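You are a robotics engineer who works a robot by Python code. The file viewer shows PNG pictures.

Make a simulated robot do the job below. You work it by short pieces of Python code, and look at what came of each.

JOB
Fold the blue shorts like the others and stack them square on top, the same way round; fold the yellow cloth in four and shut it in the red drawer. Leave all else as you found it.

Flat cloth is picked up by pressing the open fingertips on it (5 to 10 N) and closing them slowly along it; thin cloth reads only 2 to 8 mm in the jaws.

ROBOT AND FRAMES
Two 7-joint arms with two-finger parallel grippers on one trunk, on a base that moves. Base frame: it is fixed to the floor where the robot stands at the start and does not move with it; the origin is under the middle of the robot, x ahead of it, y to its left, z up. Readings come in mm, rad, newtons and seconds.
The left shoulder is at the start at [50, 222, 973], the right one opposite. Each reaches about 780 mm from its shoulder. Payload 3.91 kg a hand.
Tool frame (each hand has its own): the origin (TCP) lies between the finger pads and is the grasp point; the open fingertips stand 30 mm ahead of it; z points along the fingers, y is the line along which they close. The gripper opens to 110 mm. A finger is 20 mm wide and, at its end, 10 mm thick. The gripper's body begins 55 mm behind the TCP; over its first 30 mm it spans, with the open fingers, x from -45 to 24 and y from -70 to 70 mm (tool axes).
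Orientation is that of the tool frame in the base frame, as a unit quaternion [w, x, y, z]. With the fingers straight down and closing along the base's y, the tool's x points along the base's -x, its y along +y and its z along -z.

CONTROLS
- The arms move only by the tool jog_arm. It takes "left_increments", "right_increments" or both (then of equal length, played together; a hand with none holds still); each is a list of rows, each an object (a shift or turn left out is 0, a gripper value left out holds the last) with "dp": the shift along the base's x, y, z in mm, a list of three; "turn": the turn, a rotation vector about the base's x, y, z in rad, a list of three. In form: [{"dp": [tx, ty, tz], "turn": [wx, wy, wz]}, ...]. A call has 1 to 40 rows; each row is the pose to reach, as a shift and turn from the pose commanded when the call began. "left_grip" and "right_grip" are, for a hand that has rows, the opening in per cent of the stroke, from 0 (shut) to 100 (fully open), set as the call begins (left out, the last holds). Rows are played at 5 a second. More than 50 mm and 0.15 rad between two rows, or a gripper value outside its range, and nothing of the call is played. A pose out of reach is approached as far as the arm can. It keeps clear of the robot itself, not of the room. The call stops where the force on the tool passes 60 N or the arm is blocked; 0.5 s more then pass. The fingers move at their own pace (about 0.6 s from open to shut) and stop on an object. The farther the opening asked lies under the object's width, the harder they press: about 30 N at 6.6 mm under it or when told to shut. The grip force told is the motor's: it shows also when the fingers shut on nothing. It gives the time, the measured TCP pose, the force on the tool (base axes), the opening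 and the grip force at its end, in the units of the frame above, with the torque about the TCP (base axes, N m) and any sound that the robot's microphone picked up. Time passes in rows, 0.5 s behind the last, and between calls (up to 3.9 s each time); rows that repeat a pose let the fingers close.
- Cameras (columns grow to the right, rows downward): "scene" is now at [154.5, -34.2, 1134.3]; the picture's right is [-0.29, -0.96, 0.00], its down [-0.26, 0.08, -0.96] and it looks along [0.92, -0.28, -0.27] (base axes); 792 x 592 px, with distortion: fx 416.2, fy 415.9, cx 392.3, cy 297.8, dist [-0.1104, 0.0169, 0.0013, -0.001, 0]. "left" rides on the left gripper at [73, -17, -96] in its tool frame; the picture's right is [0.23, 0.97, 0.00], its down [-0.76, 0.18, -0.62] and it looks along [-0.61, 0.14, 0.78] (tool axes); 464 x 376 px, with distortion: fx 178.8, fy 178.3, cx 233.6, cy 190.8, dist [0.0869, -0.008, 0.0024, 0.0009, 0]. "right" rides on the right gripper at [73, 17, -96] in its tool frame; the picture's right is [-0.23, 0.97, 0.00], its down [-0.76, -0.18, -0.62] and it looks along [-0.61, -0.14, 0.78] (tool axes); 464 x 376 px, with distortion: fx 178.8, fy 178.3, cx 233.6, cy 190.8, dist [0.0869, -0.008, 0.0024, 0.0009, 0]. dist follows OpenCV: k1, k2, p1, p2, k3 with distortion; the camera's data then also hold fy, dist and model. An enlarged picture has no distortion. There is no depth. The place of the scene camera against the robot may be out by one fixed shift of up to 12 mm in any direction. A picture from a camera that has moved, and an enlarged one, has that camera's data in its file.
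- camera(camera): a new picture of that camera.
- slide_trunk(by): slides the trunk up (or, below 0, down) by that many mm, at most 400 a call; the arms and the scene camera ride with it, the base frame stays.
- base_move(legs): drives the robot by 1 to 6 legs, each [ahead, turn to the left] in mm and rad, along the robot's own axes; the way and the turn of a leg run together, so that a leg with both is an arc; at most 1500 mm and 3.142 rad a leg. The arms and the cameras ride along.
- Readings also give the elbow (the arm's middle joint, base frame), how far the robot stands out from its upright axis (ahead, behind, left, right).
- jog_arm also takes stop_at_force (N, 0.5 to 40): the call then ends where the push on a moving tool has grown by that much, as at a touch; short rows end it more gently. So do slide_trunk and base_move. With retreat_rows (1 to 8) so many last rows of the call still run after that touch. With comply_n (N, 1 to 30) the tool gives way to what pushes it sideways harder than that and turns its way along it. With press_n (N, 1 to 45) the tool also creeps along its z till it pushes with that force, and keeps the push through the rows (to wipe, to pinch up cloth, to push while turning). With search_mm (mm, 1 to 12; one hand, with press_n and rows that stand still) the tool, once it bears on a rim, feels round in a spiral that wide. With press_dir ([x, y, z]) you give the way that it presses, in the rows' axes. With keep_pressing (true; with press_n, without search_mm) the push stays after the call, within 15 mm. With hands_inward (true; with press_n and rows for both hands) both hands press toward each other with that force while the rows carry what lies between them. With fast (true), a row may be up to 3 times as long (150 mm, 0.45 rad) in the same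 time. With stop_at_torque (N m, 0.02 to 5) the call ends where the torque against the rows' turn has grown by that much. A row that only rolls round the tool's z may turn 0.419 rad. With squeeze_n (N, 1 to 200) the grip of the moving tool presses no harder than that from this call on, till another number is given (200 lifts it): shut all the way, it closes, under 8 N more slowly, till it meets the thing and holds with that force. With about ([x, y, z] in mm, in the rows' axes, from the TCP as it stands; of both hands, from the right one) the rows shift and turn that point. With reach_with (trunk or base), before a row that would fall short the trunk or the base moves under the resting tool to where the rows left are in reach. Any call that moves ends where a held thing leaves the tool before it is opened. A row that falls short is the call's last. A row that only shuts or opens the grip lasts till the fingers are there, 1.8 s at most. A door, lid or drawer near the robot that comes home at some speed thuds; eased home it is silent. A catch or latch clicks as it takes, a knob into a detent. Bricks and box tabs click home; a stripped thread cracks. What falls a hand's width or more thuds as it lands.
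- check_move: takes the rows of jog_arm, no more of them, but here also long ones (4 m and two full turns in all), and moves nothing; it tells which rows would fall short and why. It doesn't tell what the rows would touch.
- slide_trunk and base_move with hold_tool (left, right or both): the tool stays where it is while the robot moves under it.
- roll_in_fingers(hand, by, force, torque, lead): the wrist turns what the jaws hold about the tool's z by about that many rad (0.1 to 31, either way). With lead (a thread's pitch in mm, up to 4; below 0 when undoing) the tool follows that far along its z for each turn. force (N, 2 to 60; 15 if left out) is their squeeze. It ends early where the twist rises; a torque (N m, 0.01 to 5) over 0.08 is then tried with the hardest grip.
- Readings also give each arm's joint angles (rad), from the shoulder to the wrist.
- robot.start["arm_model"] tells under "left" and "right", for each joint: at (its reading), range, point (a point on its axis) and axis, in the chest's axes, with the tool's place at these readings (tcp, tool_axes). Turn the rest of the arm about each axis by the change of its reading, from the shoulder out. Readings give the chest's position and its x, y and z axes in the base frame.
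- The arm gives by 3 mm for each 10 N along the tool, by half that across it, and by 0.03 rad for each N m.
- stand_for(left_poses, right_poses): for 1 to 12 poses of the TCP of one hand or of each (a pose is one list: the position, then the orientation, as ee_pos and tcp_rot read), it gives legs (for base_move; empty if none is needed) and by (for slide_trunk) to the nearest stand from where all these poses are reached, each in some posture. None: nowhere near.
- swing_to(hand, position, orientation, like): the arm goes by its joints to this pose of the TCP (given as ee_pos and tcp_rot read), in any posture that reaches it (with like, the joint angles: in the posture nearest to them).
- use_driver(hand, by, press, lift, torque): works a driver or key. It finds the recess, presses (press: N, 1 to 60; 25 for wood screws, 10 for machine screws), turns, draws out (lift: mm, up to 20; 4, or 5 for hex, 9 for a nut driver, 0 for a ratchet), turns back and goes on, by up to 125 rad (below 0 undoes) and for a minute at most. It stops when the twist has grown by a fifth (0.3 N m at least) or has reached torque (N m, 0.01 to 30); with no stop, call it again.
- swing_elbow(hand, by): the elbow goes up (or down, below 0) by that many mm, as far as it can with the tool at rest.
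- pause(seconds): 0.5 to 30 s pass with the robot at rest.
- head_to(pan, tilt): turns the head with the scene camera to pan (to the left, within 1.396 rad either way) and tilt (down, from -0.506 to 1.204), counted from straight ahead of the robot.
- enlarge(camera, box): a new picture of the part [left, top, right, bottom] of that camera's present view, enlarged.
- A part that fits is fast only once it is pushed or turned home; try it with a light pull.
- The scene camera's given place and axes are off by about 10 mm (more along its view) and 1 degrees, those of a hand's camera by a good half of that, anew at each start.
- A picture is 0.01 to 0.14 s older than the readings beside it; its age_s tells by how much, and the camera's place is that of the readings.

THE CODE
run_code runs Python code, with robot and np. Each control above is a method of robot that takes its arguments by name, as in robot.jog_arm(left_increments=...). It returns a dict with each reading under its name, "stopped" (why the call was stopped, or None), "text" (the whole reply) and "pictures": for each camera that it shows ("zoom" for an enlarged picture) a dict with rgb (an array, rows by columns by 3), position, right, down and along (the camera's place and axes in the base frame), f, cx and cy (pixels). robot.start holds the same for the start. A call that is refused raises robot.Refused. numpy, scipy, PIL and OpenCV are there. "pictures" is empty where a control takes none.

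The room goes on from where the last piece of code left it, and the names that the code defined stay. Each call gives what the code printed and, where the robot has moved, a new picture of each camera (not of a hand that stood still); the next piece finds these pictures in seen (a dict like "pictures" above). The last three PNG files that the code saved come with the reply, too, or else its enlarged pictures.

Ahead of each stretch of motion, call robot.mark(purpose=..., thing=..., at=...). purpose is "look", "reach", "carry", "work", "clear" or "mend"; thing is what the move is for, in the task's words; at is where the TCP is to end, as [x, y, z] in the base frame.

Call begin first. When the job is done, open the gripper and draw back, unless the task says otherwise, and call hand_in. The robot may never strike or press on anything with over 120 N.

Request:
begin()

```text
The code runs in /workdir/runs/start0.
time_s: 0.0
left_ee_pos: [457.1, 88.2, 892.4]
left_tcp_rot: [0.0, 0.0, 1.0, 0.0]
left_wrist_force: [0.0, 0.0, 0.0]
left_wrist_torque: [0.0, 0.0, 0.0]
left_grip_width: 110.1
left_grasp_force: 0.1
left_joint angles: [1.808, 0.463, -1.536, 1.571, 1.784, -1.71, 1.127]
left_elbow: [317.0, 337.0, 1038.0]
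right_ee_pos: [444.0, -360.3, 880.6]
right_tcp_rot: [-0.001, 0.001, 1.0, 0.001]
right_wrist_force: [0.0, 0.0, 0.0]
right_wrist_torque: [0.0, 0.0, 0.0]
right_grip_width: 110.1
right_grasp_force: 0.1
right_joint angles: [1.901, 1.129, -1.686, 1.639, -1.415, 1.745, -2.625]
right_elbow: [188.0, -483.0, 1018.0]
trunk travel left (down, up): [-215.0, 268.0]
robot x, y, heading: [-1.5, 1.8, 0.002]
stands out: [500.0, 290.0, 400.0, 540.0]
chest position: [-0.0, -0.0, 972.9]
chest axes: [[1.0, 0.0, 0.0], [0.0, 1.0, 0.0], [0.0, 0.0, 1.0]]
head pan, tilt: [-0.29, 0.271]
at 0 s; pictures: scene, right, left
```

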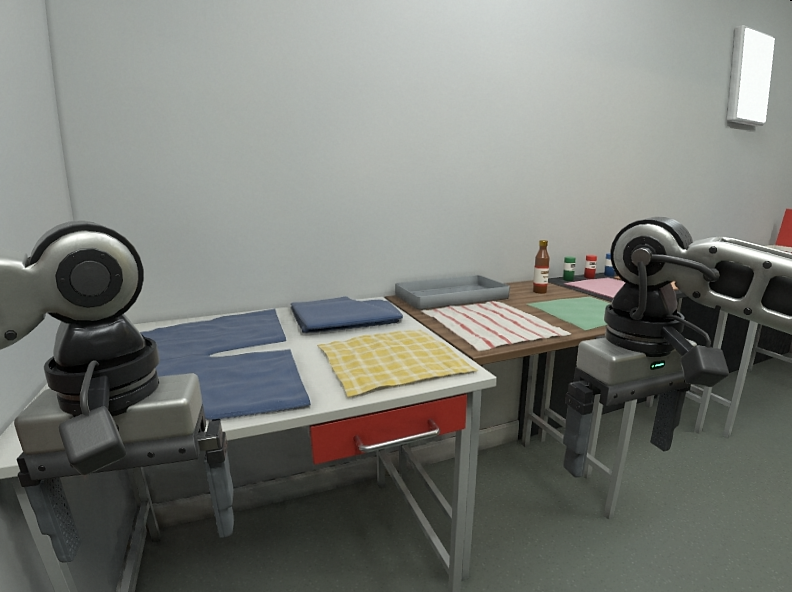

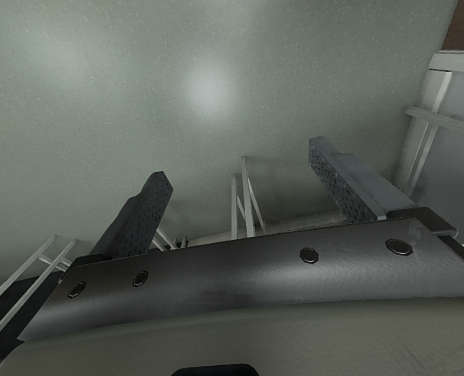

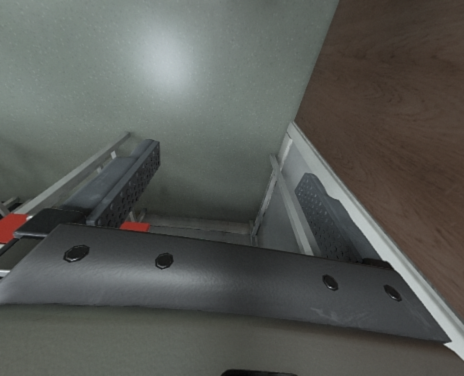

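```python
import numpy as np, cv2, json
from PIL import Image
s=robot.start
print(s.keys())
for k,v in s['pictures'].items():
    print(k,{a:(b if a!='rgb' else b.shape) for a,b in v.items()})
print(s['arm_model'])
r=robot.enlarge(camera='scene',box=[120,270,340,440]); Image.fromarray(r['pictures']['zoom']['rgb']).save('a.png')
print({a:(b if a!='rgb' else b.shape) for a,b in r['pictures']['zoom'].items()})
r=robot.enlarge(camera='scene',box=[280,270,420,360]); Image.fromarray(r['pictures']['zoom']['rgb']).save('b.png')
r=robot.enlarge(camera='scene',box=[290,310,520,480]); Image.fromarray(r['pictures']['zoom']['rgb']).save('c.png')
```

```text
dict_keys(['stopped', 'text', 'time_s', 'left_ee_pos', 'left_tcp_rot', 'left_wrist_force', 'left_wrist_torque', 'left_grip_width', 'left_grasp_force', 'left_joint angles', 'left_elbow', 'right_ee_pos', 'right_tcp_rot', 'right_wrist_force', 'right_wrist_torque', 'right_grip_width', 'right_grasp_force', 'right_joint angles', 'right_elbow', 'trunk travel left (down, up)', 'robot x, y, heading', 'stands out', 'chest position', 'chest axes', 'head pan, tilt', 'pictures', 'arm_model'])
scene {'position': array([ 154.5,  -34.2, 1134.3]), 'right': array([-0.2858, -0.9583,  0.    ]), 'down': array([-0.2556,  0.0762, -0.9638]), 'along': array([ 0.9236, -0.2755, -0.2667]), 'f': 416.2, 'cx': 392.3, 'cy': 297.8, 'fy': 415.9, 'dist': array([-0.1104,  0.0169,  0.0013, -0.001 ,  0.    ]), 'model': 'radial', 'age_s': 0.036, 'rgb': (592, 792, 3)}
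right {'position': array([ 371.8, -343.4,  976.8]), 'right': array([2.297e-01, 9.732e-01, 1.000e-04]), 'down': array([ 0.7632, -0.1802,  0.6206]), 'along': array([ 0.604 , -0.1425, -0.7841]), 'f': 178.8, 'cx': 233.6, 'cy': 190.8, 'fy': 178.3, 'dist': array([ 0.0869, -0.008 ,  0.0024,  0.0009,  0.    ]), 'model': 'radial', 'age_s': 0.019, 'rgb': (376, 464, 3)}
left {'position': array([384.5,  71. , 987.5]), 'right': array([-2.257e-01,  9.742e-01,  2.000e-04]), 'down': array([0.7624, 0.1765, 0.6226]), 'along': array([ 0.6065,  0.1407, -0.7825]), 'f': 178.8, 'cx': 233.6, 'cy': 190.8, 'fy': 178.3, 'dist': array([ 0.0869, -0.008 ,  0.0024,  0.0009,  0.    ]), 'model': 'radial', 'age_s': 0.029, 'rgb': (376, 464, 3)}
{'left': {'at': [1.80764, 0.46181, -1.53519, 1.57149, 1.78408, -1.71007, 1.12801], 'range': [[-1.15192, 2.96706], [-0.40143, 2.56563], [-2.56563, 2.56563], [0.03491, 2.51327], [-2.86234, 2.86234], [-2.00713, 2.00713], [-3.00197, 3.00197]], 'point': [[50.0, 157.8, 0.0], [50.0, 222.2, 0.0], [127.7, 262.0, 18.8], [317.5, 337.0, 65.3], [373.9, 263.4, 82.3], [457.0, 88.1, 109.5], [457.0, 88.1, 54.5]], 'axis': [[0.0, -1.0, 0.0], [-0.2347, 0.0, 0.9721], [-0.8702, -0.4456, -0.2101], [0.2499, -0.0318, -0.9677], [-0.4239, 0.895, -0.1389], [-0.9037, -0.4282, -0.0007], [-0.0006, -0.0002, 1.0]], 'slides': [False, False, False, False, False, False, False], 'tcp': [457.1, 88.2, -80.5], 'tool_axes': [[-1.0, 0.0004, -0.0006], [0.0004, 1.0, 0.0002], [0.0006, 0.0002, -1.0]]}, 'right': {'at': [1.90119, 1.1287, -1.68599, 1.63834, -1.41511, 1.7455, -2.62498], 'range': [[-1.15192, 2.96706], [-0.40143, 2.56563], [-2.56563, 2.56563], [0.03491, 2.51327], [-2.86234, 2.86234], [-2.00713, 2.00713], [-3.00197, 3.00197]], 'point': [[50.0, -157.8, 0.0], [50.0, -222.2, 0.0], [86.1, -302.9, 12.4],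 [188.2, -482.7, 45.0], [276.4, -455.5, 63.9], [444.3, -360.5, 97.7], [444.2, -360.5, 42.7]], 'axis': [[0.0, -1.0, 0.0], [0.3244, 0.0, -0.9459], [0.4046, -0.9039, 0.1388], [-0.224, 0.0491, 0.9733], [0.8573, 0.485, 0.1728], [-0.4927, 0.8702, 0.0019], [-0.0019, 0.0011, -1.0]], 'slides': [False, False, False, False, False, False, False], 'tcp': [444.0, -360.3, -92.3], 'tool_axes': [[-1.0, 0.0014, 0.0019], [0.0015, 1.0, 0.0011], [-0.0019, 0.0011, -1.0]]}}
{'position': array([ 154.5,  -34.2, 1134.3]), 'right': array([-0.2858, -0.9583,  0.    ]), 'down': array([-0.2556,  0.0762, -0.9638]), 'along': array([ 0.9236, -0.2755, -0.2667]), 'f': 1355.7, 'cx': 952.2, 'cy': 95.9, 'age_s': 0.036, 'rgb': (588, 792, 3)}
at 0 s; pictures: a.png, b.png, c.png
```

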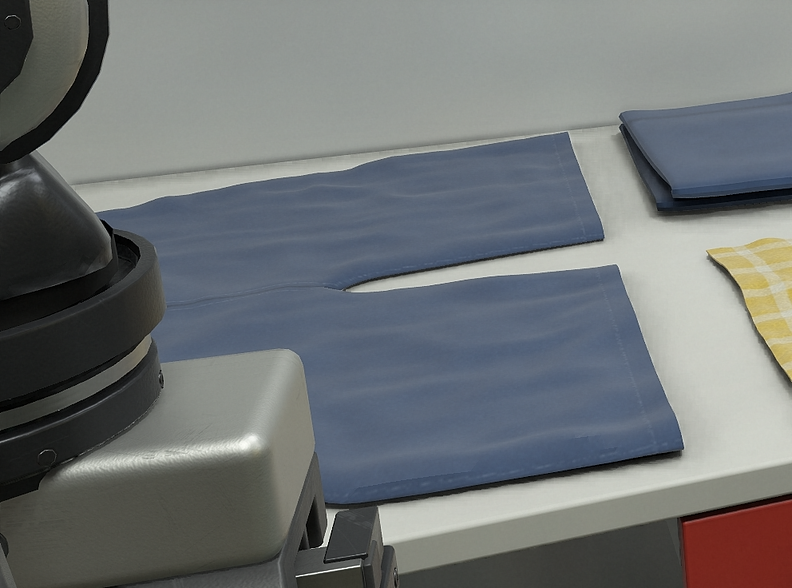

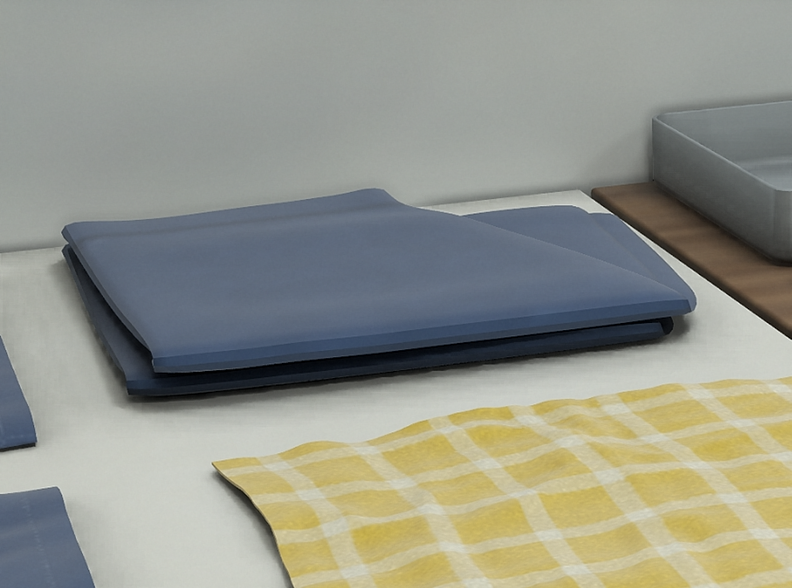

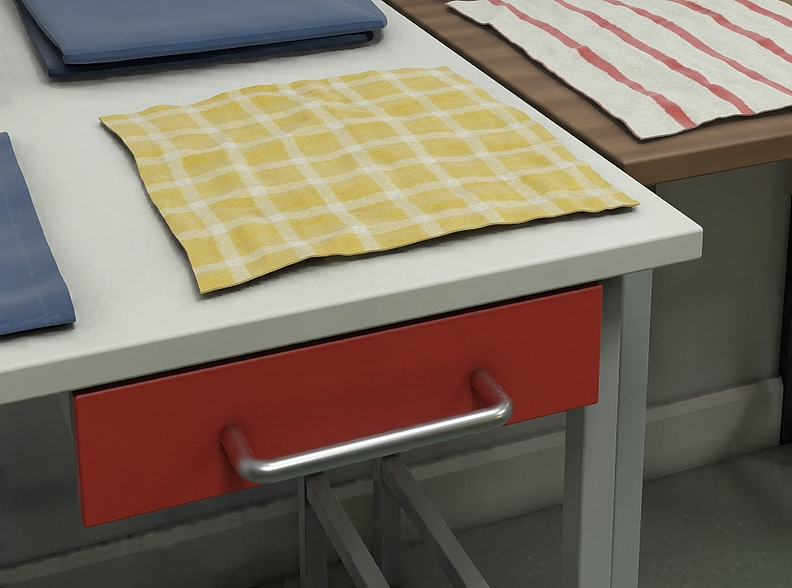

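```python
def ray(p,u,v):
    if 'dist' in p and p.get('dist') is not None:
        K=np.array([[p['f'],0,p['cx']],[0,p.get('fy',p['f']),p['cy']],[0,0,1.]])
        xy=cv2.undistortPointsIter(np.array([[[u,v]]],float),K,np.array(p['dist'],float),None,None,(cv2.TERM_CRITERIA_COUNT|cv2.TERM_CRITERIA_EPS,100,1e-9))[0,0]
    else:
        xy=[(u-p['cx'])/p['f'],(v-p['cy'])/p.get('fy',p['f'])]
    d=np.array(p['along'])+xy[0]*np.array(p['right'])+xy[1]*np.array(p['down'])
    return np.array(p['position'],float),d/np.linalg.norm(d)
def onz(p,u,v,z):
    o,d=ray(p,u,v); return o+d*(z-o[2])/d[2]
def proj(p,X):
    X=np.atleast_2d(np.array(X,float))-np.array(p['position'])
    c=np.stack([X@p['right'],X@p['down'],X@p['along']],1)
    K=np.array([[p['f'],0,p['cx']],[0,p.get('fy',p['f']),p['cy']],[0,0,1.]])
    D=np.array(p['dist'],float) if p.get('dist') is not None else np.zeros(5)
    return cv2.projectPoints(c.reshape(-1,1,3),np.zeros(3),np.zeros(3),K,D)[0].reshape(-1,2)
def tri(rs):
    A=np.zeros((3,3));b=np.zeros(3)
    for o,d in rs:
        M=np.eye(3)-np.outer(d,d);A+=M;b+=M@o
    X=np.linalg.solve(A,b)
    return X,[float(np.linalg.norm(np.cross(X-o,d))) for o,d in rs]
def save(p,n): Image.fromarray(p['rgb'] if isinstance(p,dict) else p).save(n)
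np.set_printoptions(precision=1,suppress=True,linewidth=150)
P0=robot.start['pictures']
for z in (700,750,800):
    print(z,[onz(P0['scene'],*uv,z) for uv in [(496,379),(385,296),(0,470)]])
print(onz(P0['scene'],456,592,0), onz(P0['scene'],610,516,0), onz(P0['scene'],152,537,0))
robot.mark(purpose='look',thing='the table and what stands left of it',at=[457,88,892])
r=robot.head_to(pan=0.55,tilt=0.6)
print(r['text'])
```

```text
700 [array([ 916.1, -511.4,  700. ]), array([1692.5, -462.7,  700. ]), array([827.2, 438.5, 700. ])]
750 [array([ 828.4, -456.5,  750. ]), array([1515.5, -413.4,  750. ]), array([749.8, 384.1, 750. ])]
800 [array([ 740.7, -401.5,  800. ]), array([1338.4, -364. ,  800. ]), array([672.3, 329.7, 800. ])]
[ 940.3 -463.7    0. ] [ 1030.1 -1116.4     0. ] [1394.   448.3    0. ]
time_s: 1.6
left_ee_pos: [457.1, 88.1, 892.4]
left_tcp_rot: [0.0, 0.0, 1.0, 0.0]
left_wrist_force: [0.1, 0.0, 0.0]
left_wrist_torque: [0.0, 0.01, 0.0]
left_grip_width: 110.1
left_grasp_force: 0.1
left_joint angles: [1.808, 0.463, -1.536, 1.571, 1.784, -1.71, 1.127]
left_elbow: [317.0, 337.0, 1038.0]
right_ee_pos: [444.0, -360.3, 880.6]
right_tcp_rot: [-0.001, 0.001, 1.0, 0.001]
right_wrist_force: [0.2, 0.1, -0.1]
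right_wrist_torque: [-0.02, 0.04, 0.0]
right_grip_width: 110.1
right_grasp_force: 0.0
right_joint angles: [1.901, 1.129, -1.686, 1.639, -1.415, 1.745, -2.625]
right_elbow: [188.0, -483.0, 1018.0]
trunk travel left (down, up): [-215.0, 268.0]
robot x, y, heading: [-1.5, 1.8, 0.002]
stands out: [500.0, 290.0, 400.0, 540.0]
chest position: [-0.0, -0.0, 972.9]
chest axes: [[1.0, 0.0, 0.0], [0.0, 1.0, 0.0], [0.0, 0.0, 1.0]]
head pan, tilt: [0.55, 0.6]
at 2 s; pictures: scene
```

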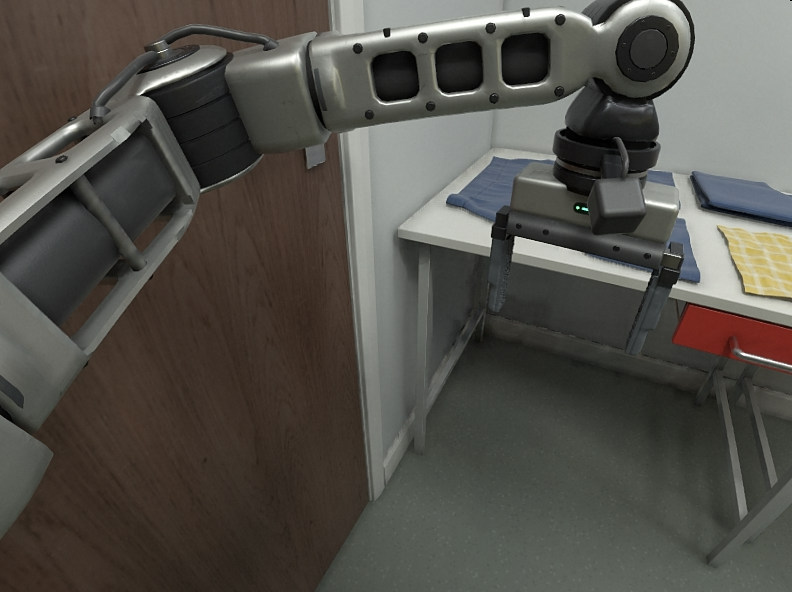

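```python
P1=seen['scene']
print({a:(b if a!='rgb' else b.shape) for a,b in P1.items()})
for n,uv in dict(door1=(371,501),door2=(320,588),legFL=(420,453),legBL=(482,341),legFR=(713,562),skirt=(411,440)).items():
    print(n,onz(P1,*uv,0))
for z in (700,720,740,760,780):
    print(z,[onz(P1,*uv,z) for uv in [(398,229),(492,148),(790,312)]])
r=robot.enlarge(camera='scene',box=[380,130,580,280]); save(r['pictures']['zoom'],'a.png')
r=robot.enlarge(camera='scene',box=[640,160,792,290]); save(r['pictures']['zoom'],'b.png')
```

```text
{'position': array([ 134.4,   57.9, 1095.8]), 'right': array([ 0.5, -0.9,  0. ]), 'down': array([-0.5, -0.3, -0.8]), 'along': array([ 0.7,  0.4, -0.6]), 'f': 416.2, 'cx': 392.3, 'cy': 297.8, 'fy': 415.9, 'dist': array([-0.1,  0. ,  0. , -0. ,  0. ]), 'model': 'radial', 'age_s': 0.034, 'rgb': (592, 792, 3)}
door1 [620.3 424.7   0. ]
door2 [368.6 402.4   0. ]
legFL [828.1 384.4   0. ]
legBL [1422.3  420.1    0. ]
legFR [ 906.6 -436.8    0. ]
skirt [855.4 431.4   0. ]
700 [array([864. , 490.6, 700. ]), array([1661.4,  559.4,  700. ]), array([ 961.7, -269. ,  700. ])]
720 [array([827.1, 468.8, 720. ]), array([1584.2,  534. ,  720. ]), array([ 919.9, -252.5,  720. ])]
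740 [array([790.2, 446.9, 740. ]), array([1507. ,  508.7,  740. ]), array([ 878.1, -236. ,  740. ])]
760 [array([753.4, 425. , 760. ]), array([1429.9,  483.3,  760. ]), array([ 836.3, -219.5,  760. ])]
780 [array([716.5, 403.2, 780. ]), array([1352.7,  458. ,  780. ]), array([ 794.5, -203. ,  780. ])]
at 2 s; pictures: a.png, b.png
```

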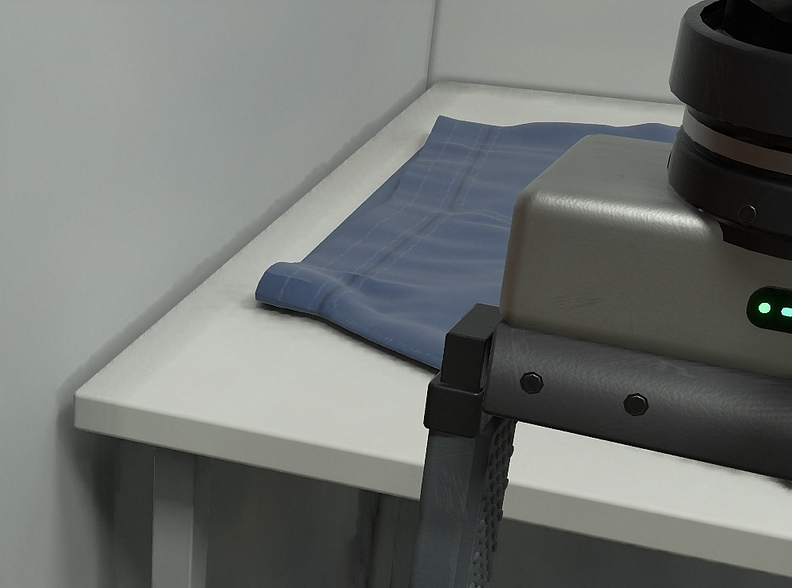

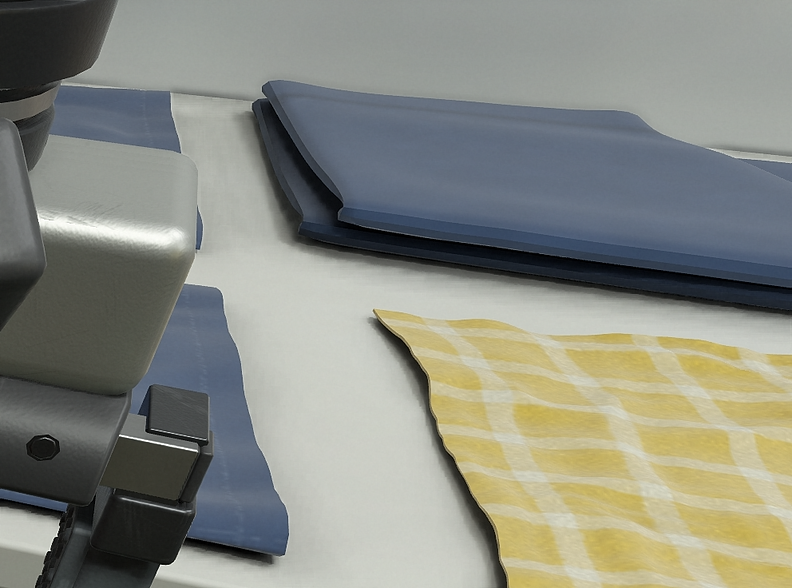

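```python
np.set_printoptions(precision=3,suppress=True,linewidth=150)
L=P0['left']
r=robot.enlarge(camera='left',box=[232,0,464,188]); Z=r['pictures']['zoom']; save(Z,'a.png')
for uv in [(338,0),(320,50),(292,122),(286,130)]:
    print(uv,onz(L,*uv,0))
r=robot.enlarge(camera='scene',box=[280,390,520,592]); Z2=r['pictures']['zoom']; save(Z2,'b.png')
r=robot.enlarge(camera='scene',box=[100,0,400,230]); Z3=r['pictures']['zoom']; save(Z3,'c.png')
```

```text
(338, 0) [198.281 416.013   0.   ]
(320, 50) [332.182 429.244   0.   ]
(292, 122) [622.354 444.951   0.   ]
(286, 130) [668.362 431.737   0.   ]
at 2 s; pictures: a.png, b.png, c.png
```

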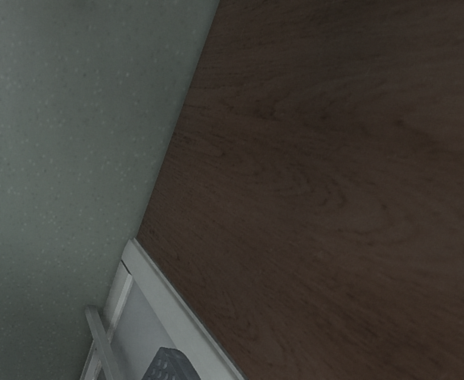

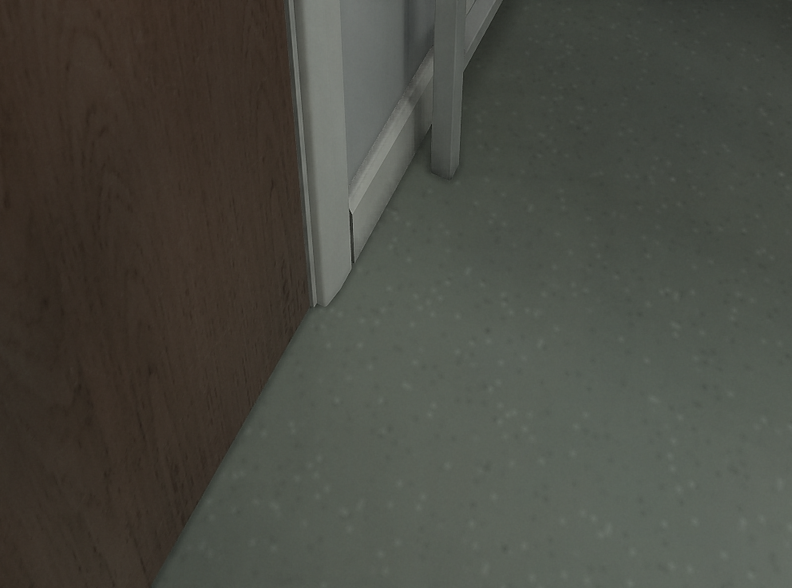

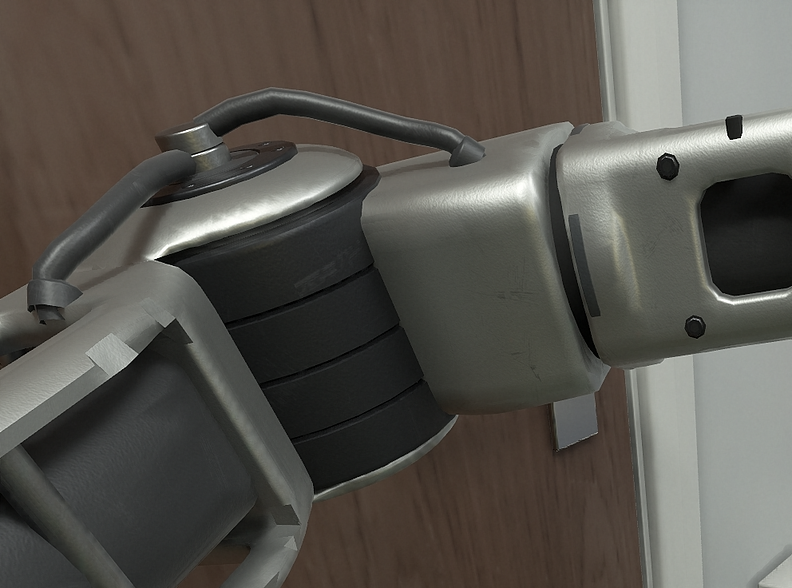

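```python
robot.mark(purpose='look',thing='the shorts and the stack',at=[457,88,1150])
r=robot.slide_trunk(by=260)
r=robot.head_to(pan=-0.1,tilt=0.6)
print(r['text'])
```

```text
time_s: 6.9
left_ee_pos: [457.1, 88.1, 1152.2]
left_tcp_rot: [0.0, 0.0, 1.0, 0.0]
left_wrist_force: [-0.2, -2.9, -2.2]
left_wrist_torque: [0.44, -0.2, -0.1]
left_grip_width: 110.1
left_grasp_force: 0.1
left_joint angles: [1.81, 0.461, -1.534, 1.571, 1.785, -1.712, 1.127]
left_elbow: [317.0, 337.0, 1297.0]
right_ee_pos: [444.0, -360.2, 1140.5]
right_tcp_rot: [-0.001, 0.001, 1.0, 0.001]
right_wrist_force: [-3.7, 0.7, -2.6]
right_wrist_torque: [-0.12, -0.5, -0.03]
right_grip_width: 110.1
right_grasp_force: 0.1
right_joint angles: [1.911, 1.127, -1.695, 1.637, -1.412, 1.745, -2.625]
right_elbow: [188.0, -483.0, 1278.0]
trunk travel left (down, up): [-475.0, 8.0]
robot x, y, heading: [-1.5, 1.8, 0.002]
stands out: [500.0, 290.0, 400.0, 540.0]
chest position: [-0.0, 0.0, 1231.6]
chest axes: [[1.0, 0.0, 0.0], [0.0, 1.0, 0.0], [0.0, 0.0, 1.0]]
head pan, tilt: [-0.098, 0.602]
at 7 s; pictures: scene, right, left
```

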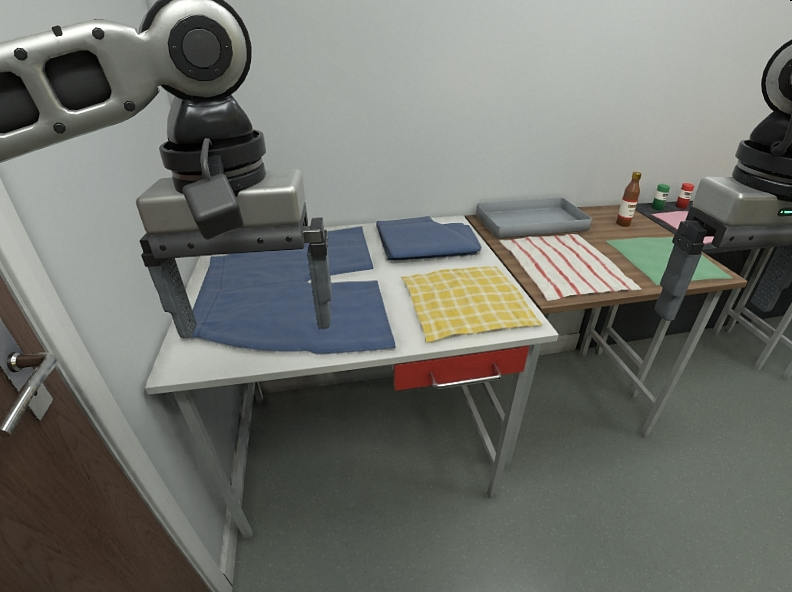

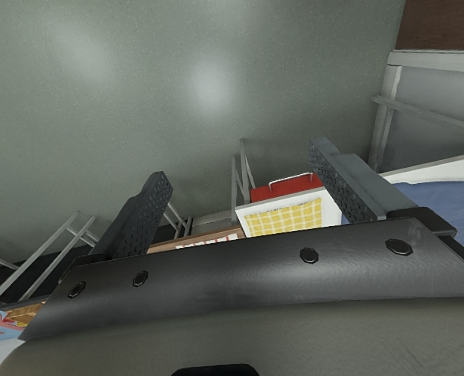

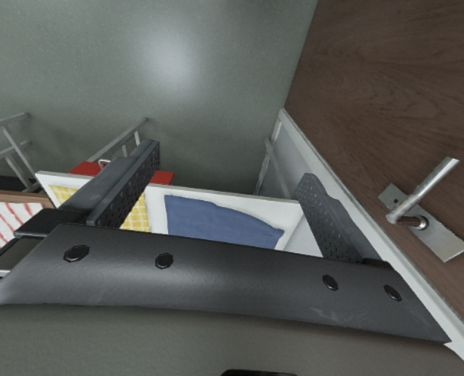

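```python
P2=dict(seen)
S2=P2['scene']
print('FR',tri([ray(P0['scene'],496,379),ray(S2,557,335)]))
print('FL',tri([ray(P1,398,229),ray(S2,145,387)]))
print('BR',tri([ray(P0['scene'],385,296),ray(S2,465,215.5)]))
print('yellow FL',tri([ray(P0['scene'],348,397),ray(S2,427,342)]))
print('yellow FR',tri([ray(P0['scene'],477,370),ray(S2,543,323)]))
print('hem near',tri([ray(P0['scene'],310,405),ray(S2,395,347)]))
print('handle',tri([ray(S2,12,360),ray(P2['left'],420,222)]),tri([ray(S2,50,357),ray(P2['left'],392,217)]),tri([ray(S2,5,432),ray(P2['left'],453,160)]))
r=robot.enlarge(camera='scene',box=[365,195,495,275]); Zs=r['pictures']['zoom']; save(Zs,'a.png')
r=robot.enlarge(camera='scene',box=[140,200,420,400]); Zsh=r['pictures']['zoom']; save(Zsh,'b.png')
r=robot.enlarge(camera='scene',box=[380,250,580,400]); Zy=r['pictures']['zoom']; save(Zy,'c.png')
```

```text
FR (array([ 857.249, -473.79 ,  733.682]), [0.6648152992272814, 0.6648152992272717])
FL (array([743.699, 419.993, 765.285]), [0.6184863603258057, 0.6184863603255234])
BR (array([1558.073, -423.3  ,  737.947]), [1.8735423066345065, 1.873542306634342])
yellow FL (array([ 851.049, -156.31 ,  745.838]), [1.5022980492212448, 1.5022980492213585])
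yellow FR (array([ 900.818, -453.08 ,  738.105]), [1.245911403789878, 1.2459114037898664])
hem near (array([842.162, -83.647, 745.022]), [1.1335770825484708, 1.133577082548474])
handle (array([ 558.126,  448.862, 1011.917]), [2.7429147313103632, 2.742914731310661]) (array([ 555.618,  391.278, 1015.911]), [2.7486737953027363, 2.7486737953027727]) (array([ 445.895,  390.345, 1006.209]), [5.2730418365664935, 5.273041836566474])
at 7 s; pictures: a.png, b.png, c.png
```

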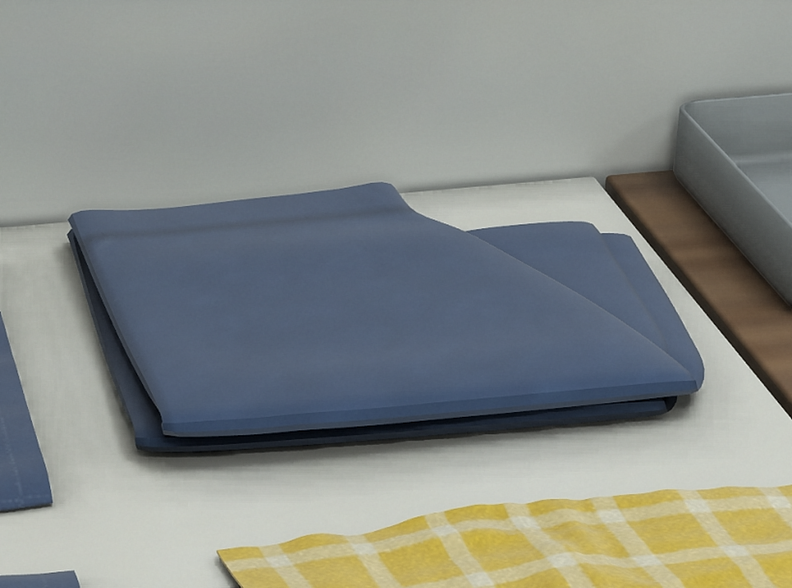

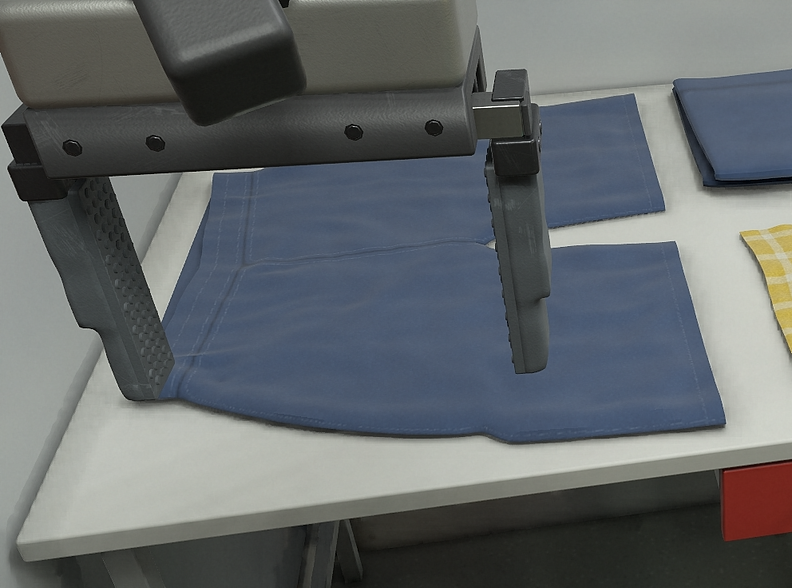

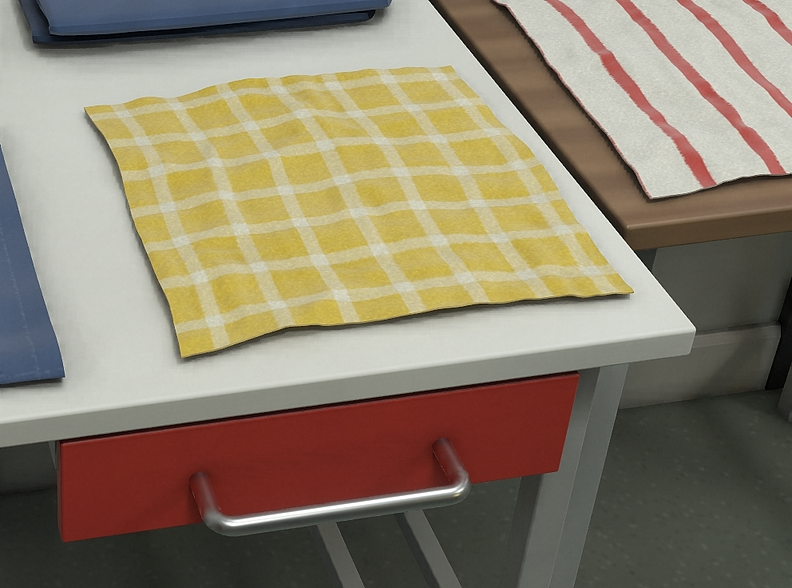

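```python
ZT=740.
fl=onz(S2,145,387,ZT); fr=onz(S2,557,335,ZT); br=onz(S2,465,215.5,ZT)
print(fl,fr,br, np.arctan2(*(fr-fl)[[0,1]]*[1,-1]), np.arctan2(*(br-fr)[[1,0]]))
def ortho(p,z,O,th,ur,vr,s=1.0,grid=50):
    # image: up = +u, left = +v
    eu=np.array([np.cos(th),np.sin(th),0]);ev=np.array([-np.sin(th),np.cos(th),0])
    us=np.arange(ur[1],ur[0],-1/s);vs=np.arange(vr[1],vr[0],-1/s)
    U,V=np.meshgrid(us,vs,indexing='ij')
    X=np.array([O[0],O[1],z])+U[...,None]*eu+V[...,None]*ev
    Xf=X.reshape(-1,3)-np.array(p['position'])
    c=np.stack([Xf@p['right'],Xf@p['down'],Xf@p['along']],1)
    zc=np.maximum(c[:,2],1e-3);x=c[:,0]/zc;y=c[:,1]/zc
    bad=(c[:,2]<1)|(x*x+y*y>3.5)
    if p.get('dist') is not None:
        k1,k2,p1,p2,k3=p['dist'];r2=x*x+y*y;g=1+k1*r2+k2*r2*r2+k3*r2**3
        x,y=x*g+2*p1*x*y+p2*(r2+2*x*x),y*g+p1*(r2+2*y*y)+2*p2*x*y
    mx=(x*p['f']+p['cx']);my=(y*p.get('fy',p['f'])+p['cy']);mx[bad]=-10
    im=cv2.remap(p['rgb'],mx.reshape(U.shape).astype(np.float32),my.reshape(U.shape).astype(np.float32),cv2.INTER_CUBIC)
    im=np.ascontiguousarray(im)
    if grid:
        ov=im.copy()
        for u in np.arange(np.ceil(ur[0]/grid)*grid,ur[1],grid):
            yy=int(round((ur[1]-u)*s));cv2.line(ov,(0,yy),(im.shape[1],yy),(255,0,0),1)
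        for v in np.arange(np.ceil(vr[0]/grid)*grid,vr[1],grid):
            xx=int(round((vr[1]-v)*s));cv2.line(ov,(xx,0),(xx,im.shape[0]),(255,0,0),1)
        im=cv2.addWeighted(im,0.78,ov,0.22,0)
        for u in np.arange(np.ceil(ur[0]/grid)*grid,ur[1],grid):
            cv2.putText(im,str(int(u)),(1,int((ur[1]-u)*s)-2),cv2.FONT_HERSHEY_SIMPLEX,0.35,(255,0,255),1)
        for v in np.arange(np.ceil(vr[0]/grid)*grid,vr[1],grid):
            cv2.putText(im,str(int(v)),(int((vr[1]-v)*s)+1,10),cv2.FONT_HERSHEY_SIMPLEX,0.35,(255,0,255),1)
    return im
TH=0.075
save(ortho(S2,ZT,fl,TH,(-80,760),(-980,60),1.0),'a.png')
save(ortho(Zs,ZT+22,fl,TH,(330,740),(-930,-480),2.0),'b.png')
```

```text
[769.092 439.176 740.   ] [ 850.325 -468.473  740.   ] [1553.5   -420.023  740.   ] 0.08926062541938316 0.06879298449940646
at 7 s; pictures: a.png, b.png
```

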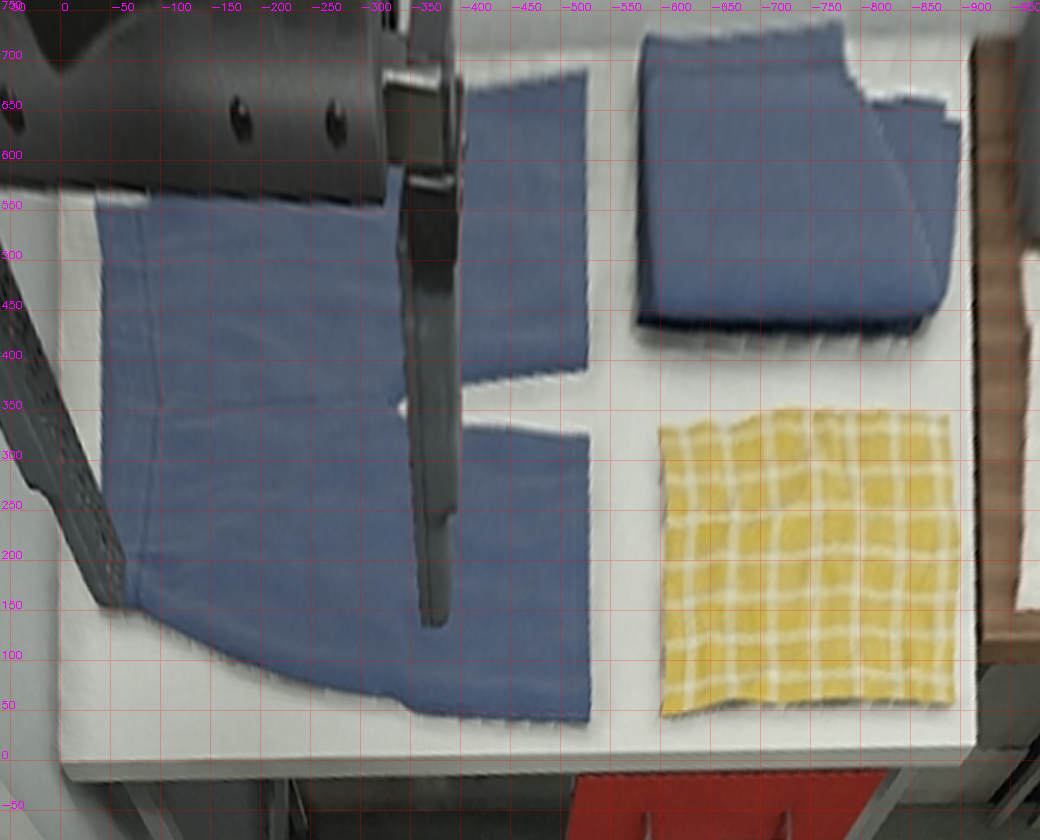

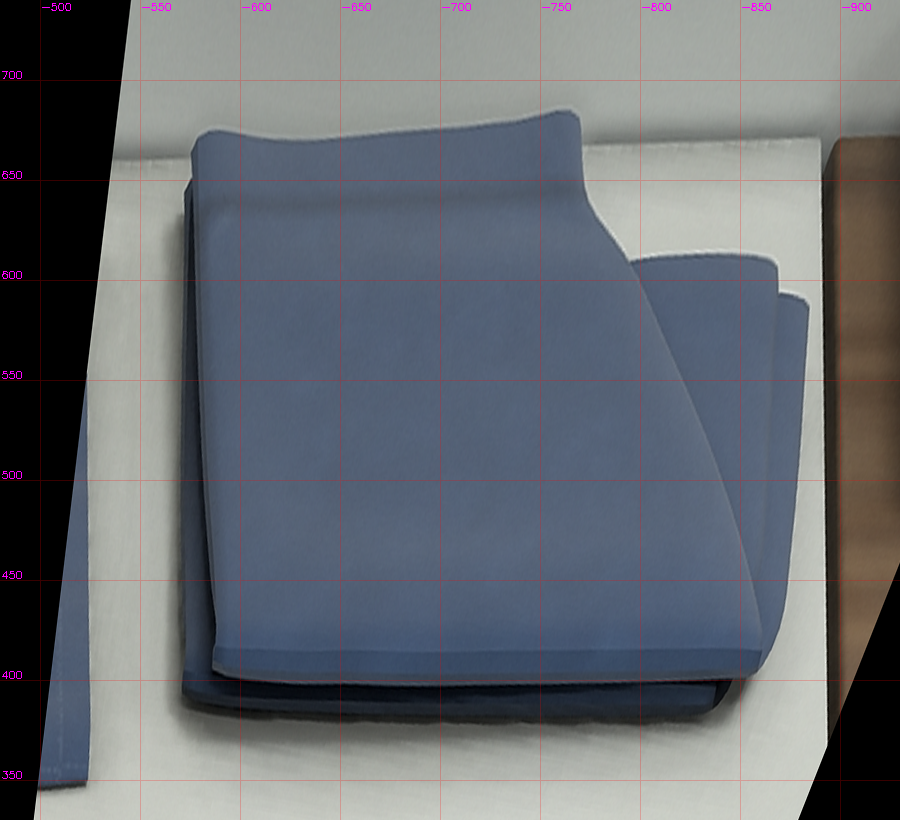

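```python
robot.mark(purpose='look',thing='the room between the base and the table',at=[457,88,1152])
r=robot.head_to(pan=0.0,tilt=1.2)
S3=r['pictures']['scene']
print({a:(b if a!='rgb' else b.shape) for a,b in S3.items()})
```

```text
Traceback (most recent call last):
  File "code8", line 4, in <module>
    S3=r['pictures']['scene']
       ~~~~~~~~~~~~~^^^^^^^^^
KeyError: 'scene'
at 8 s; pictures: scene
```

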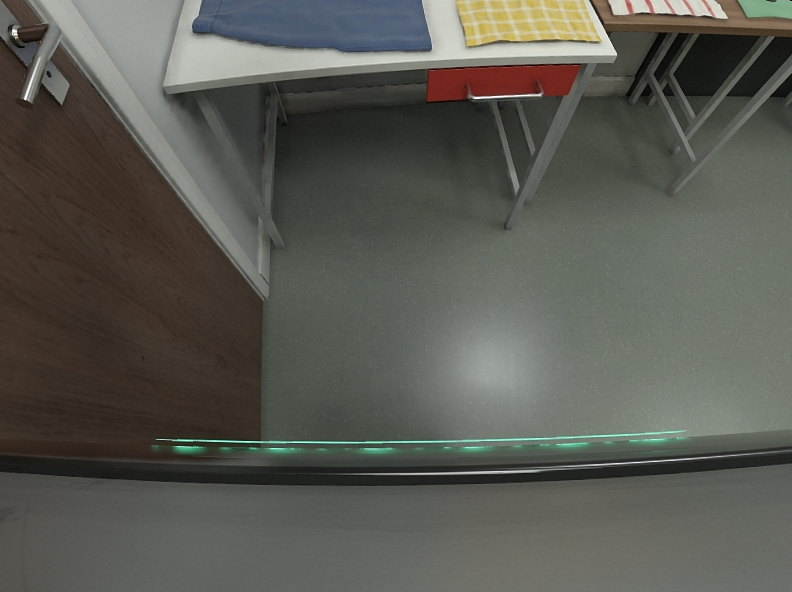

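```python
S3=seen['scene']
print({a:(b if a!='rgb' else b.shape) for a,b in S3.items()})
for c in ('left','right'):
    for z in (0,300,700):
        print(c,z,[onz(P2[c],u,0,z).round(0)[:2] for u in (0,116,232,348,463)])
for z in (1250,1280): print([onz(S3,u,v,z).round(0) for u,v in [(0,450),(392,440),(790,425)]])
print('FL',onz(S3,163,85,ZT),'FR',onz(S3,617,55,ZT),'legs',onz(S3,279,248,0),onz(S3,507,229,0),'door',onz(S3,263,300,0),onz(S3,261,430,0))
print('FL tri',tri([ray(S3,163,85),ray(P1,398,229)]),'FR tri',tri([ray(S3,617,55),ray(P0['scene'],496,379)]))
from scipy.spatial.transform import Rotation as R
def q2R(q): return R.from_quat([q[1],q[2],q[3],q[0]]).as_matrix()
def R2q(M):
    q=R.from_matrix(M).as_quat(); return [float(q[3]),float(q[0]),float(q[1]),float(q[2])]
AM=robot.start['arm_model']
def fk(side,q):
    m=AM[side]; Rm=np.eye(3); t=np.zeros(3); pts=[];axs=[]
    for i in range(7):
        p=np.array(m['point'][i]);a=np.array(m['axis'][i]);a=a/np.linalg.norm(a)
        pts.append(Rm@p+t);axs.append(Rm@a)
        Ri=R.from_rotvec(a*(q[i]-m['at'][i])).as_matrix()
        t=Rm@(p-Ri@p)+t; Rm=Rm@Ri
    return Rm@np.array(m['tcp'])+t, Rm@np.array(m['tool_axes']).T, np.array(pts),np.array(axs)
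print(fk('left',r['left_joint angles']))
c=robot.check_move(left_increments=[{'dp':[200,100,-100]}]); print(c['text']); print(c.keys())
c=robot.check_move(left_increments=[{'dp':[100,100,-100]}]); print(c['text'])
```

```text
{'position': array([ 105.9,   -0.1, 1300.2]), 'right': array([-0.002, -1.   ,  0.   ]), 'down': array([-0.931,  0.002, -0.364]), 'along': array([ 0.364, -0.001, -0.931]), 'f': 416.2, 'cx': 392.3, 'cy': 297.8, 'fy': 415.9, 'dist': array([-0.11 ,  0.017,  0.001, -0.001,  0.   ]), 'model': 'radial', 'age_s': 0.027, 'rgb': (592, 792, 3)}
left 0 [array([ 520., -967.]), array([ 380., -483.]), array([249.,  32.]), array([141., 551.]), array([  55., 1043.])]
left 300 [array([ 487., -717.]), array([ 381., -349.]), array([281.,  41.]), array([200., 436.]), array([134., 809.])]
left 700 [array([ 444., -384.]), array([ 383., -172.]), array([325.,  54.]), array([278., 282.]), array([240., 497.])]
right 0 [array([   33., -1325.]), array([ 121., -833.]), array([ 231., -318.]), array([364., 191.]), array([503., 666.])]
right 300 [array([  115., -1087.]), array([ 182., -714.]), array([ 265., -324.]), array([366.,  61.]), array([471., 421.])]
right 700 [array([ 225., -769.]), array([ 263., -556.]), array([ 311., -332.]), array([ 368., -111.]), array([429.,  95.])]
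[array([ 105.,   49., 1250.]), array([ 108.,   -0., 1250.]), array([ 108.,  -51., 1250.])]
[array([ 106.,   20., 1280.]), array([ 107.,   -0., 1280.]), array([ 107.,  -21., 1280.])]
FL [775.415 448.884 740.   ] FR [ 866.237 -468.342  740.   ] legs [804.683 401.304  -0.   ] [ 881.876 -418.371    0.   ] door [606.598 436.089   0.   ] [182.936 398.644   0.   ]
FL tri (array([749.168, 426.856, 762.348]), [3.8336810928416676, 3.8336810928417697]) FR tri (array([ 909.646, -501.225,  705.599]), [5.246915510748145, 5.24691551074816])
(array([456.994,  88.015, -79.182]), array([[-1.   ,  0.002,  0.002],
       [ 0.002,  1.   ,  0.001],
       [-0.002,  0.001, -1.   ]]), array([[ 50.   , 157.8  ,   0.   ],
       [ 50.   , 222.2  ,   0.   ],
       [127.687, 261.935,  18.991],
       [317.429, 336.778,  65.976],
       [373.739, 263.162,  83.209],
       [456.661,  87.842, 110.817],
       [456.728,  87.863,  55.817]]), array([[ 0.   , -1.   ,  0.   ],
       [-0.237,  0.   ,  0.972],
       [-0.87 , -0.445, -0.212],
       [ 0.253, -0.033, -0.967],
       [-0.423,  0.895, -0.141],
       [-0.904, -0.428, -0.002],
       [-0.002, -0.001,  1.   ]]))
left hand would fall short: row 1 (row 1: the arm is stretched; short by 26.0 mm and 0.0 rad; no clear posture reaches the last pose from here; it does with the base 100.0 mm ahead and 0.0 to the left; it does with the tool turned by [0.0, -0.524, 0.0] rad about the base axes; with reach_with the robot looks for a place from which the rows are in reach)
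dict_keys(['stopped', 'text', 'left hand would fall short', 'pictures'])
every row is in reach
at 8 s; pictures: scene
```

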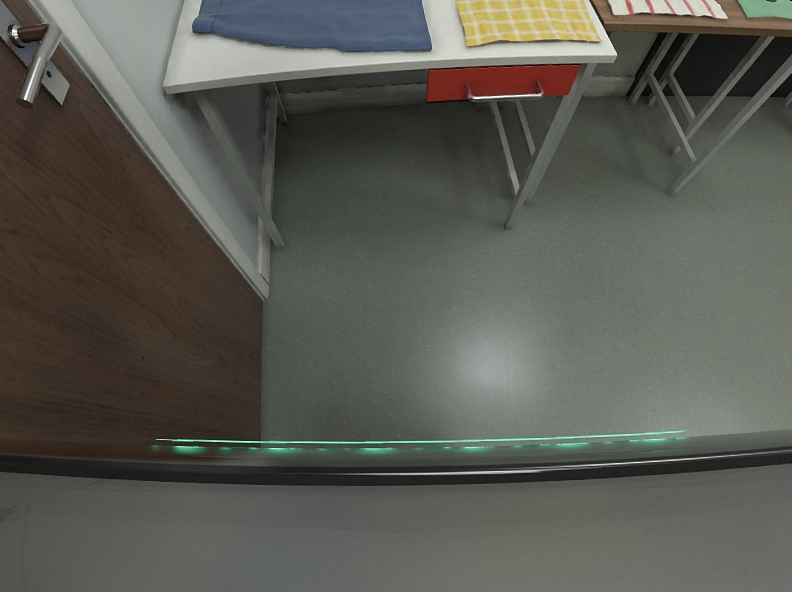

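```python
TH=0.085; O=np.array([775.,443.,0.])
robot.mark(purpose='reach',thing='blue shorts',at=[860,100,1152])
r=robot.base_move(legs=[[230,-0.34],[190,0.423]])
print(r['text'])
r=robot.head_to(pan=0.0,tilt=0.8)
```

```text
time_s: 11.6
left_ee_pos: [866.1, 56.2, 1151.8]
left_tcp_rot: [0.0, -0.036, 0.999, 0.0]
left_wrist_force: [1.0, -1.6, -1.8]
left_wrist_torque: [0.17, 0.06, -0.02]
left_grip_width: 110.1
left_grasp_force: 0.0
left_joint angles: [1.808, 0.463, -1.532, 1.573, 1.785, -1.712, 1.129]
left_elbow: [709.0, 294.0, 1297.0]
right_ee_pos: [885.8, -392.3, 1140.9]
right_tcp_rot: [-0.001, -0.036, 0.999, 0.001]
right_wrist_force: [-1.3, -0.9, -0.6]
right_wrist_torque: [0.08, -0.29, 0.02]
right_grip_width: 110.1
right_grasp_force: 0.1
right_joint angles: [1.911, 1.127, -1.693, 1.637, -1.412, 1.747, -2.625]
right_elbow: [639.0, -533.0, 1278.0]
trunk travel left (down, up): [-474.0, 9.0]
robot x, y, heading: [416.9, -64.0, 0.073]
stands out: [500.0, 290.0, 400.0, 540.0]
chest position: [417.1, -65.1, 1231.6]
chest axes: [[0.9974, 0.0727, -0.0005], [-0.0727, 0.9974, -0.0002], [0.0005, 0.0002, 1.0]]
head pan, tilt: [-0.002, 1.199]
at 13 s; pictures: scene, right, left
```

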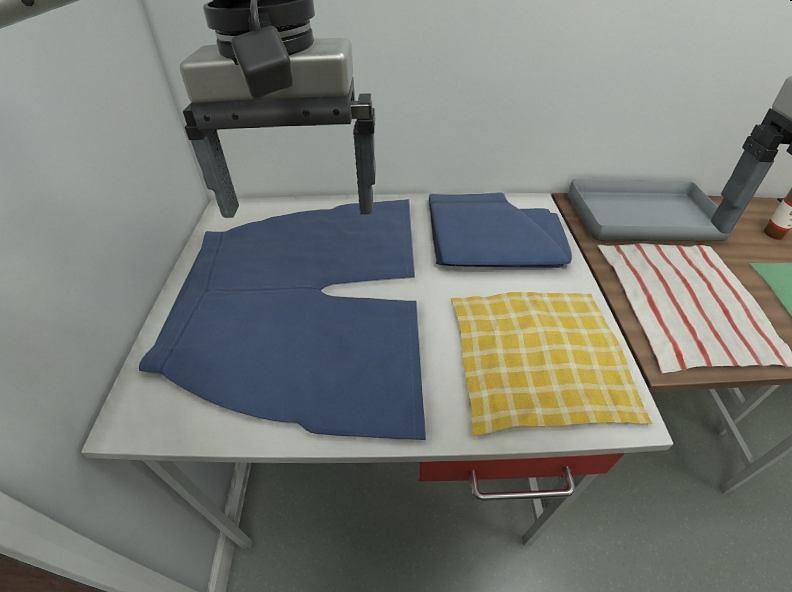

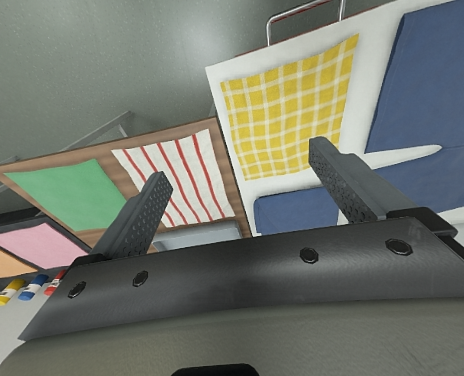

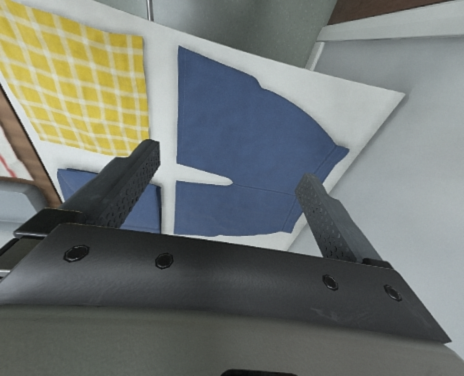

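```python
P4=dict(seen); S4=P4['scene']; L4=P4['left']; R4=P4['right']
def T(X):
    X=np.array(X,float); d=X-O
    c,s=np.cos(TH),np.sin(TH)
    return np.array([d[...,0]*c+d[...,1]*s,-d[...,0]*s+d[...,1]*c,X[...,2]]).T
def W(u,v,z):
    c,s=np.cos(TH),np.sin(TH)
    return np.array([O[0]+u*c-v*s,O[1]+u*s+v*c,z])
np.set_printoptions(precision=1,suppress=True,linewidth=170)
pts={'FL':[(S4,82,453),(L4,406,93),(S2,145,387)],
 'FR':[(S4,673,444),(R4,205,67),(S2,557,335)],
 'BR':[(S4,551,193),(S2,465,215.5)],
 'hemNear':[(S4,425.5,439),(L4,179,45),(S2,395,347),(R4,403,14)],
 'crotch':[(S4,321,289),(L4,234,183),(R4,443,147)],
 'yFL':[(S4,473,435),(L4,143,35),(R4,359,33),(S2,427,342)],
 'yFR':[(S4,651,422),(R4,220,80),(S2,543,323)],
 'waistNear':[(S4,139,369),(L4,349,149)]}
for n,l in pts.items():
    X,e=tri([ray(*a) for a in l]); print(n,T(X),np.round(e,1),[T(onz(*a,ZT))[:2] for a in l])
Z4=robot.enlarge(camera='scene',box=[100,180,460,450])['pictures']['zoom']
Z4s=robot.enlarge(camera='scene',box=[420,175,585,285])['pictures']['zoom']; save(Z4s,'b.png')
save(ortho(S4,ZT,O,TH,(-80,760),(-980,60),1.0),'a.png')
save(Z4,'c.png')
```

```text
FL [ -5.3   2.2 741. ] [5.6 9.4 5.2] [array([-10.2,  -1.7]), array([-1.8, 14.5]), array([-6.2, -3.3])]
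FR [ -14.9 -899.8  757.9] [5.7 7.9 5. ] [array([  -6.2, -920.2]), array([  -9.9, -895.7]), array([  -2.3, -914.6])]
BR [ 743.8 -940.7  720.9] [1.4 1.4] [array([ 711.8, -924.6]), array([ 702.4, -926. ])]
hemNear [  12.3 -525.1  756.2] [5.6 7.  4.7 3.9] [array([  19.2, -532.1]), array([  15.1, -521.8]), array([  27.9, -532.7]), array([  14.6, -510.2])]
crotch [ 329.8 -337.7  755.3] [6.5 6.9 3.3] [array([ 344.8, -340.9]), array([ 345. , -328.9]), array([ 337.2, -323.4])]
yFL [  15.4 -595.2  757.6] [6.  8.  5.7 6.9] [array([  24. , -605.1]), array([  17.4, -593.1]), array([  19.4, -580.6]), array([  31.4, -607.1])]
yFR [  14.3 -872.7  773.4] [2.8 6.4 6.3] [array([  33.3, -899.2]), array([  20.8, -870.1]), array([  46.6, -903.1])]
waistNear [149.1 -30.1 741.6] [4.7 4.7] [array([148.1, -34.8]), array([150.8, -23. ])]
at 13 s; pictures: b.png, a.png, c.png
```

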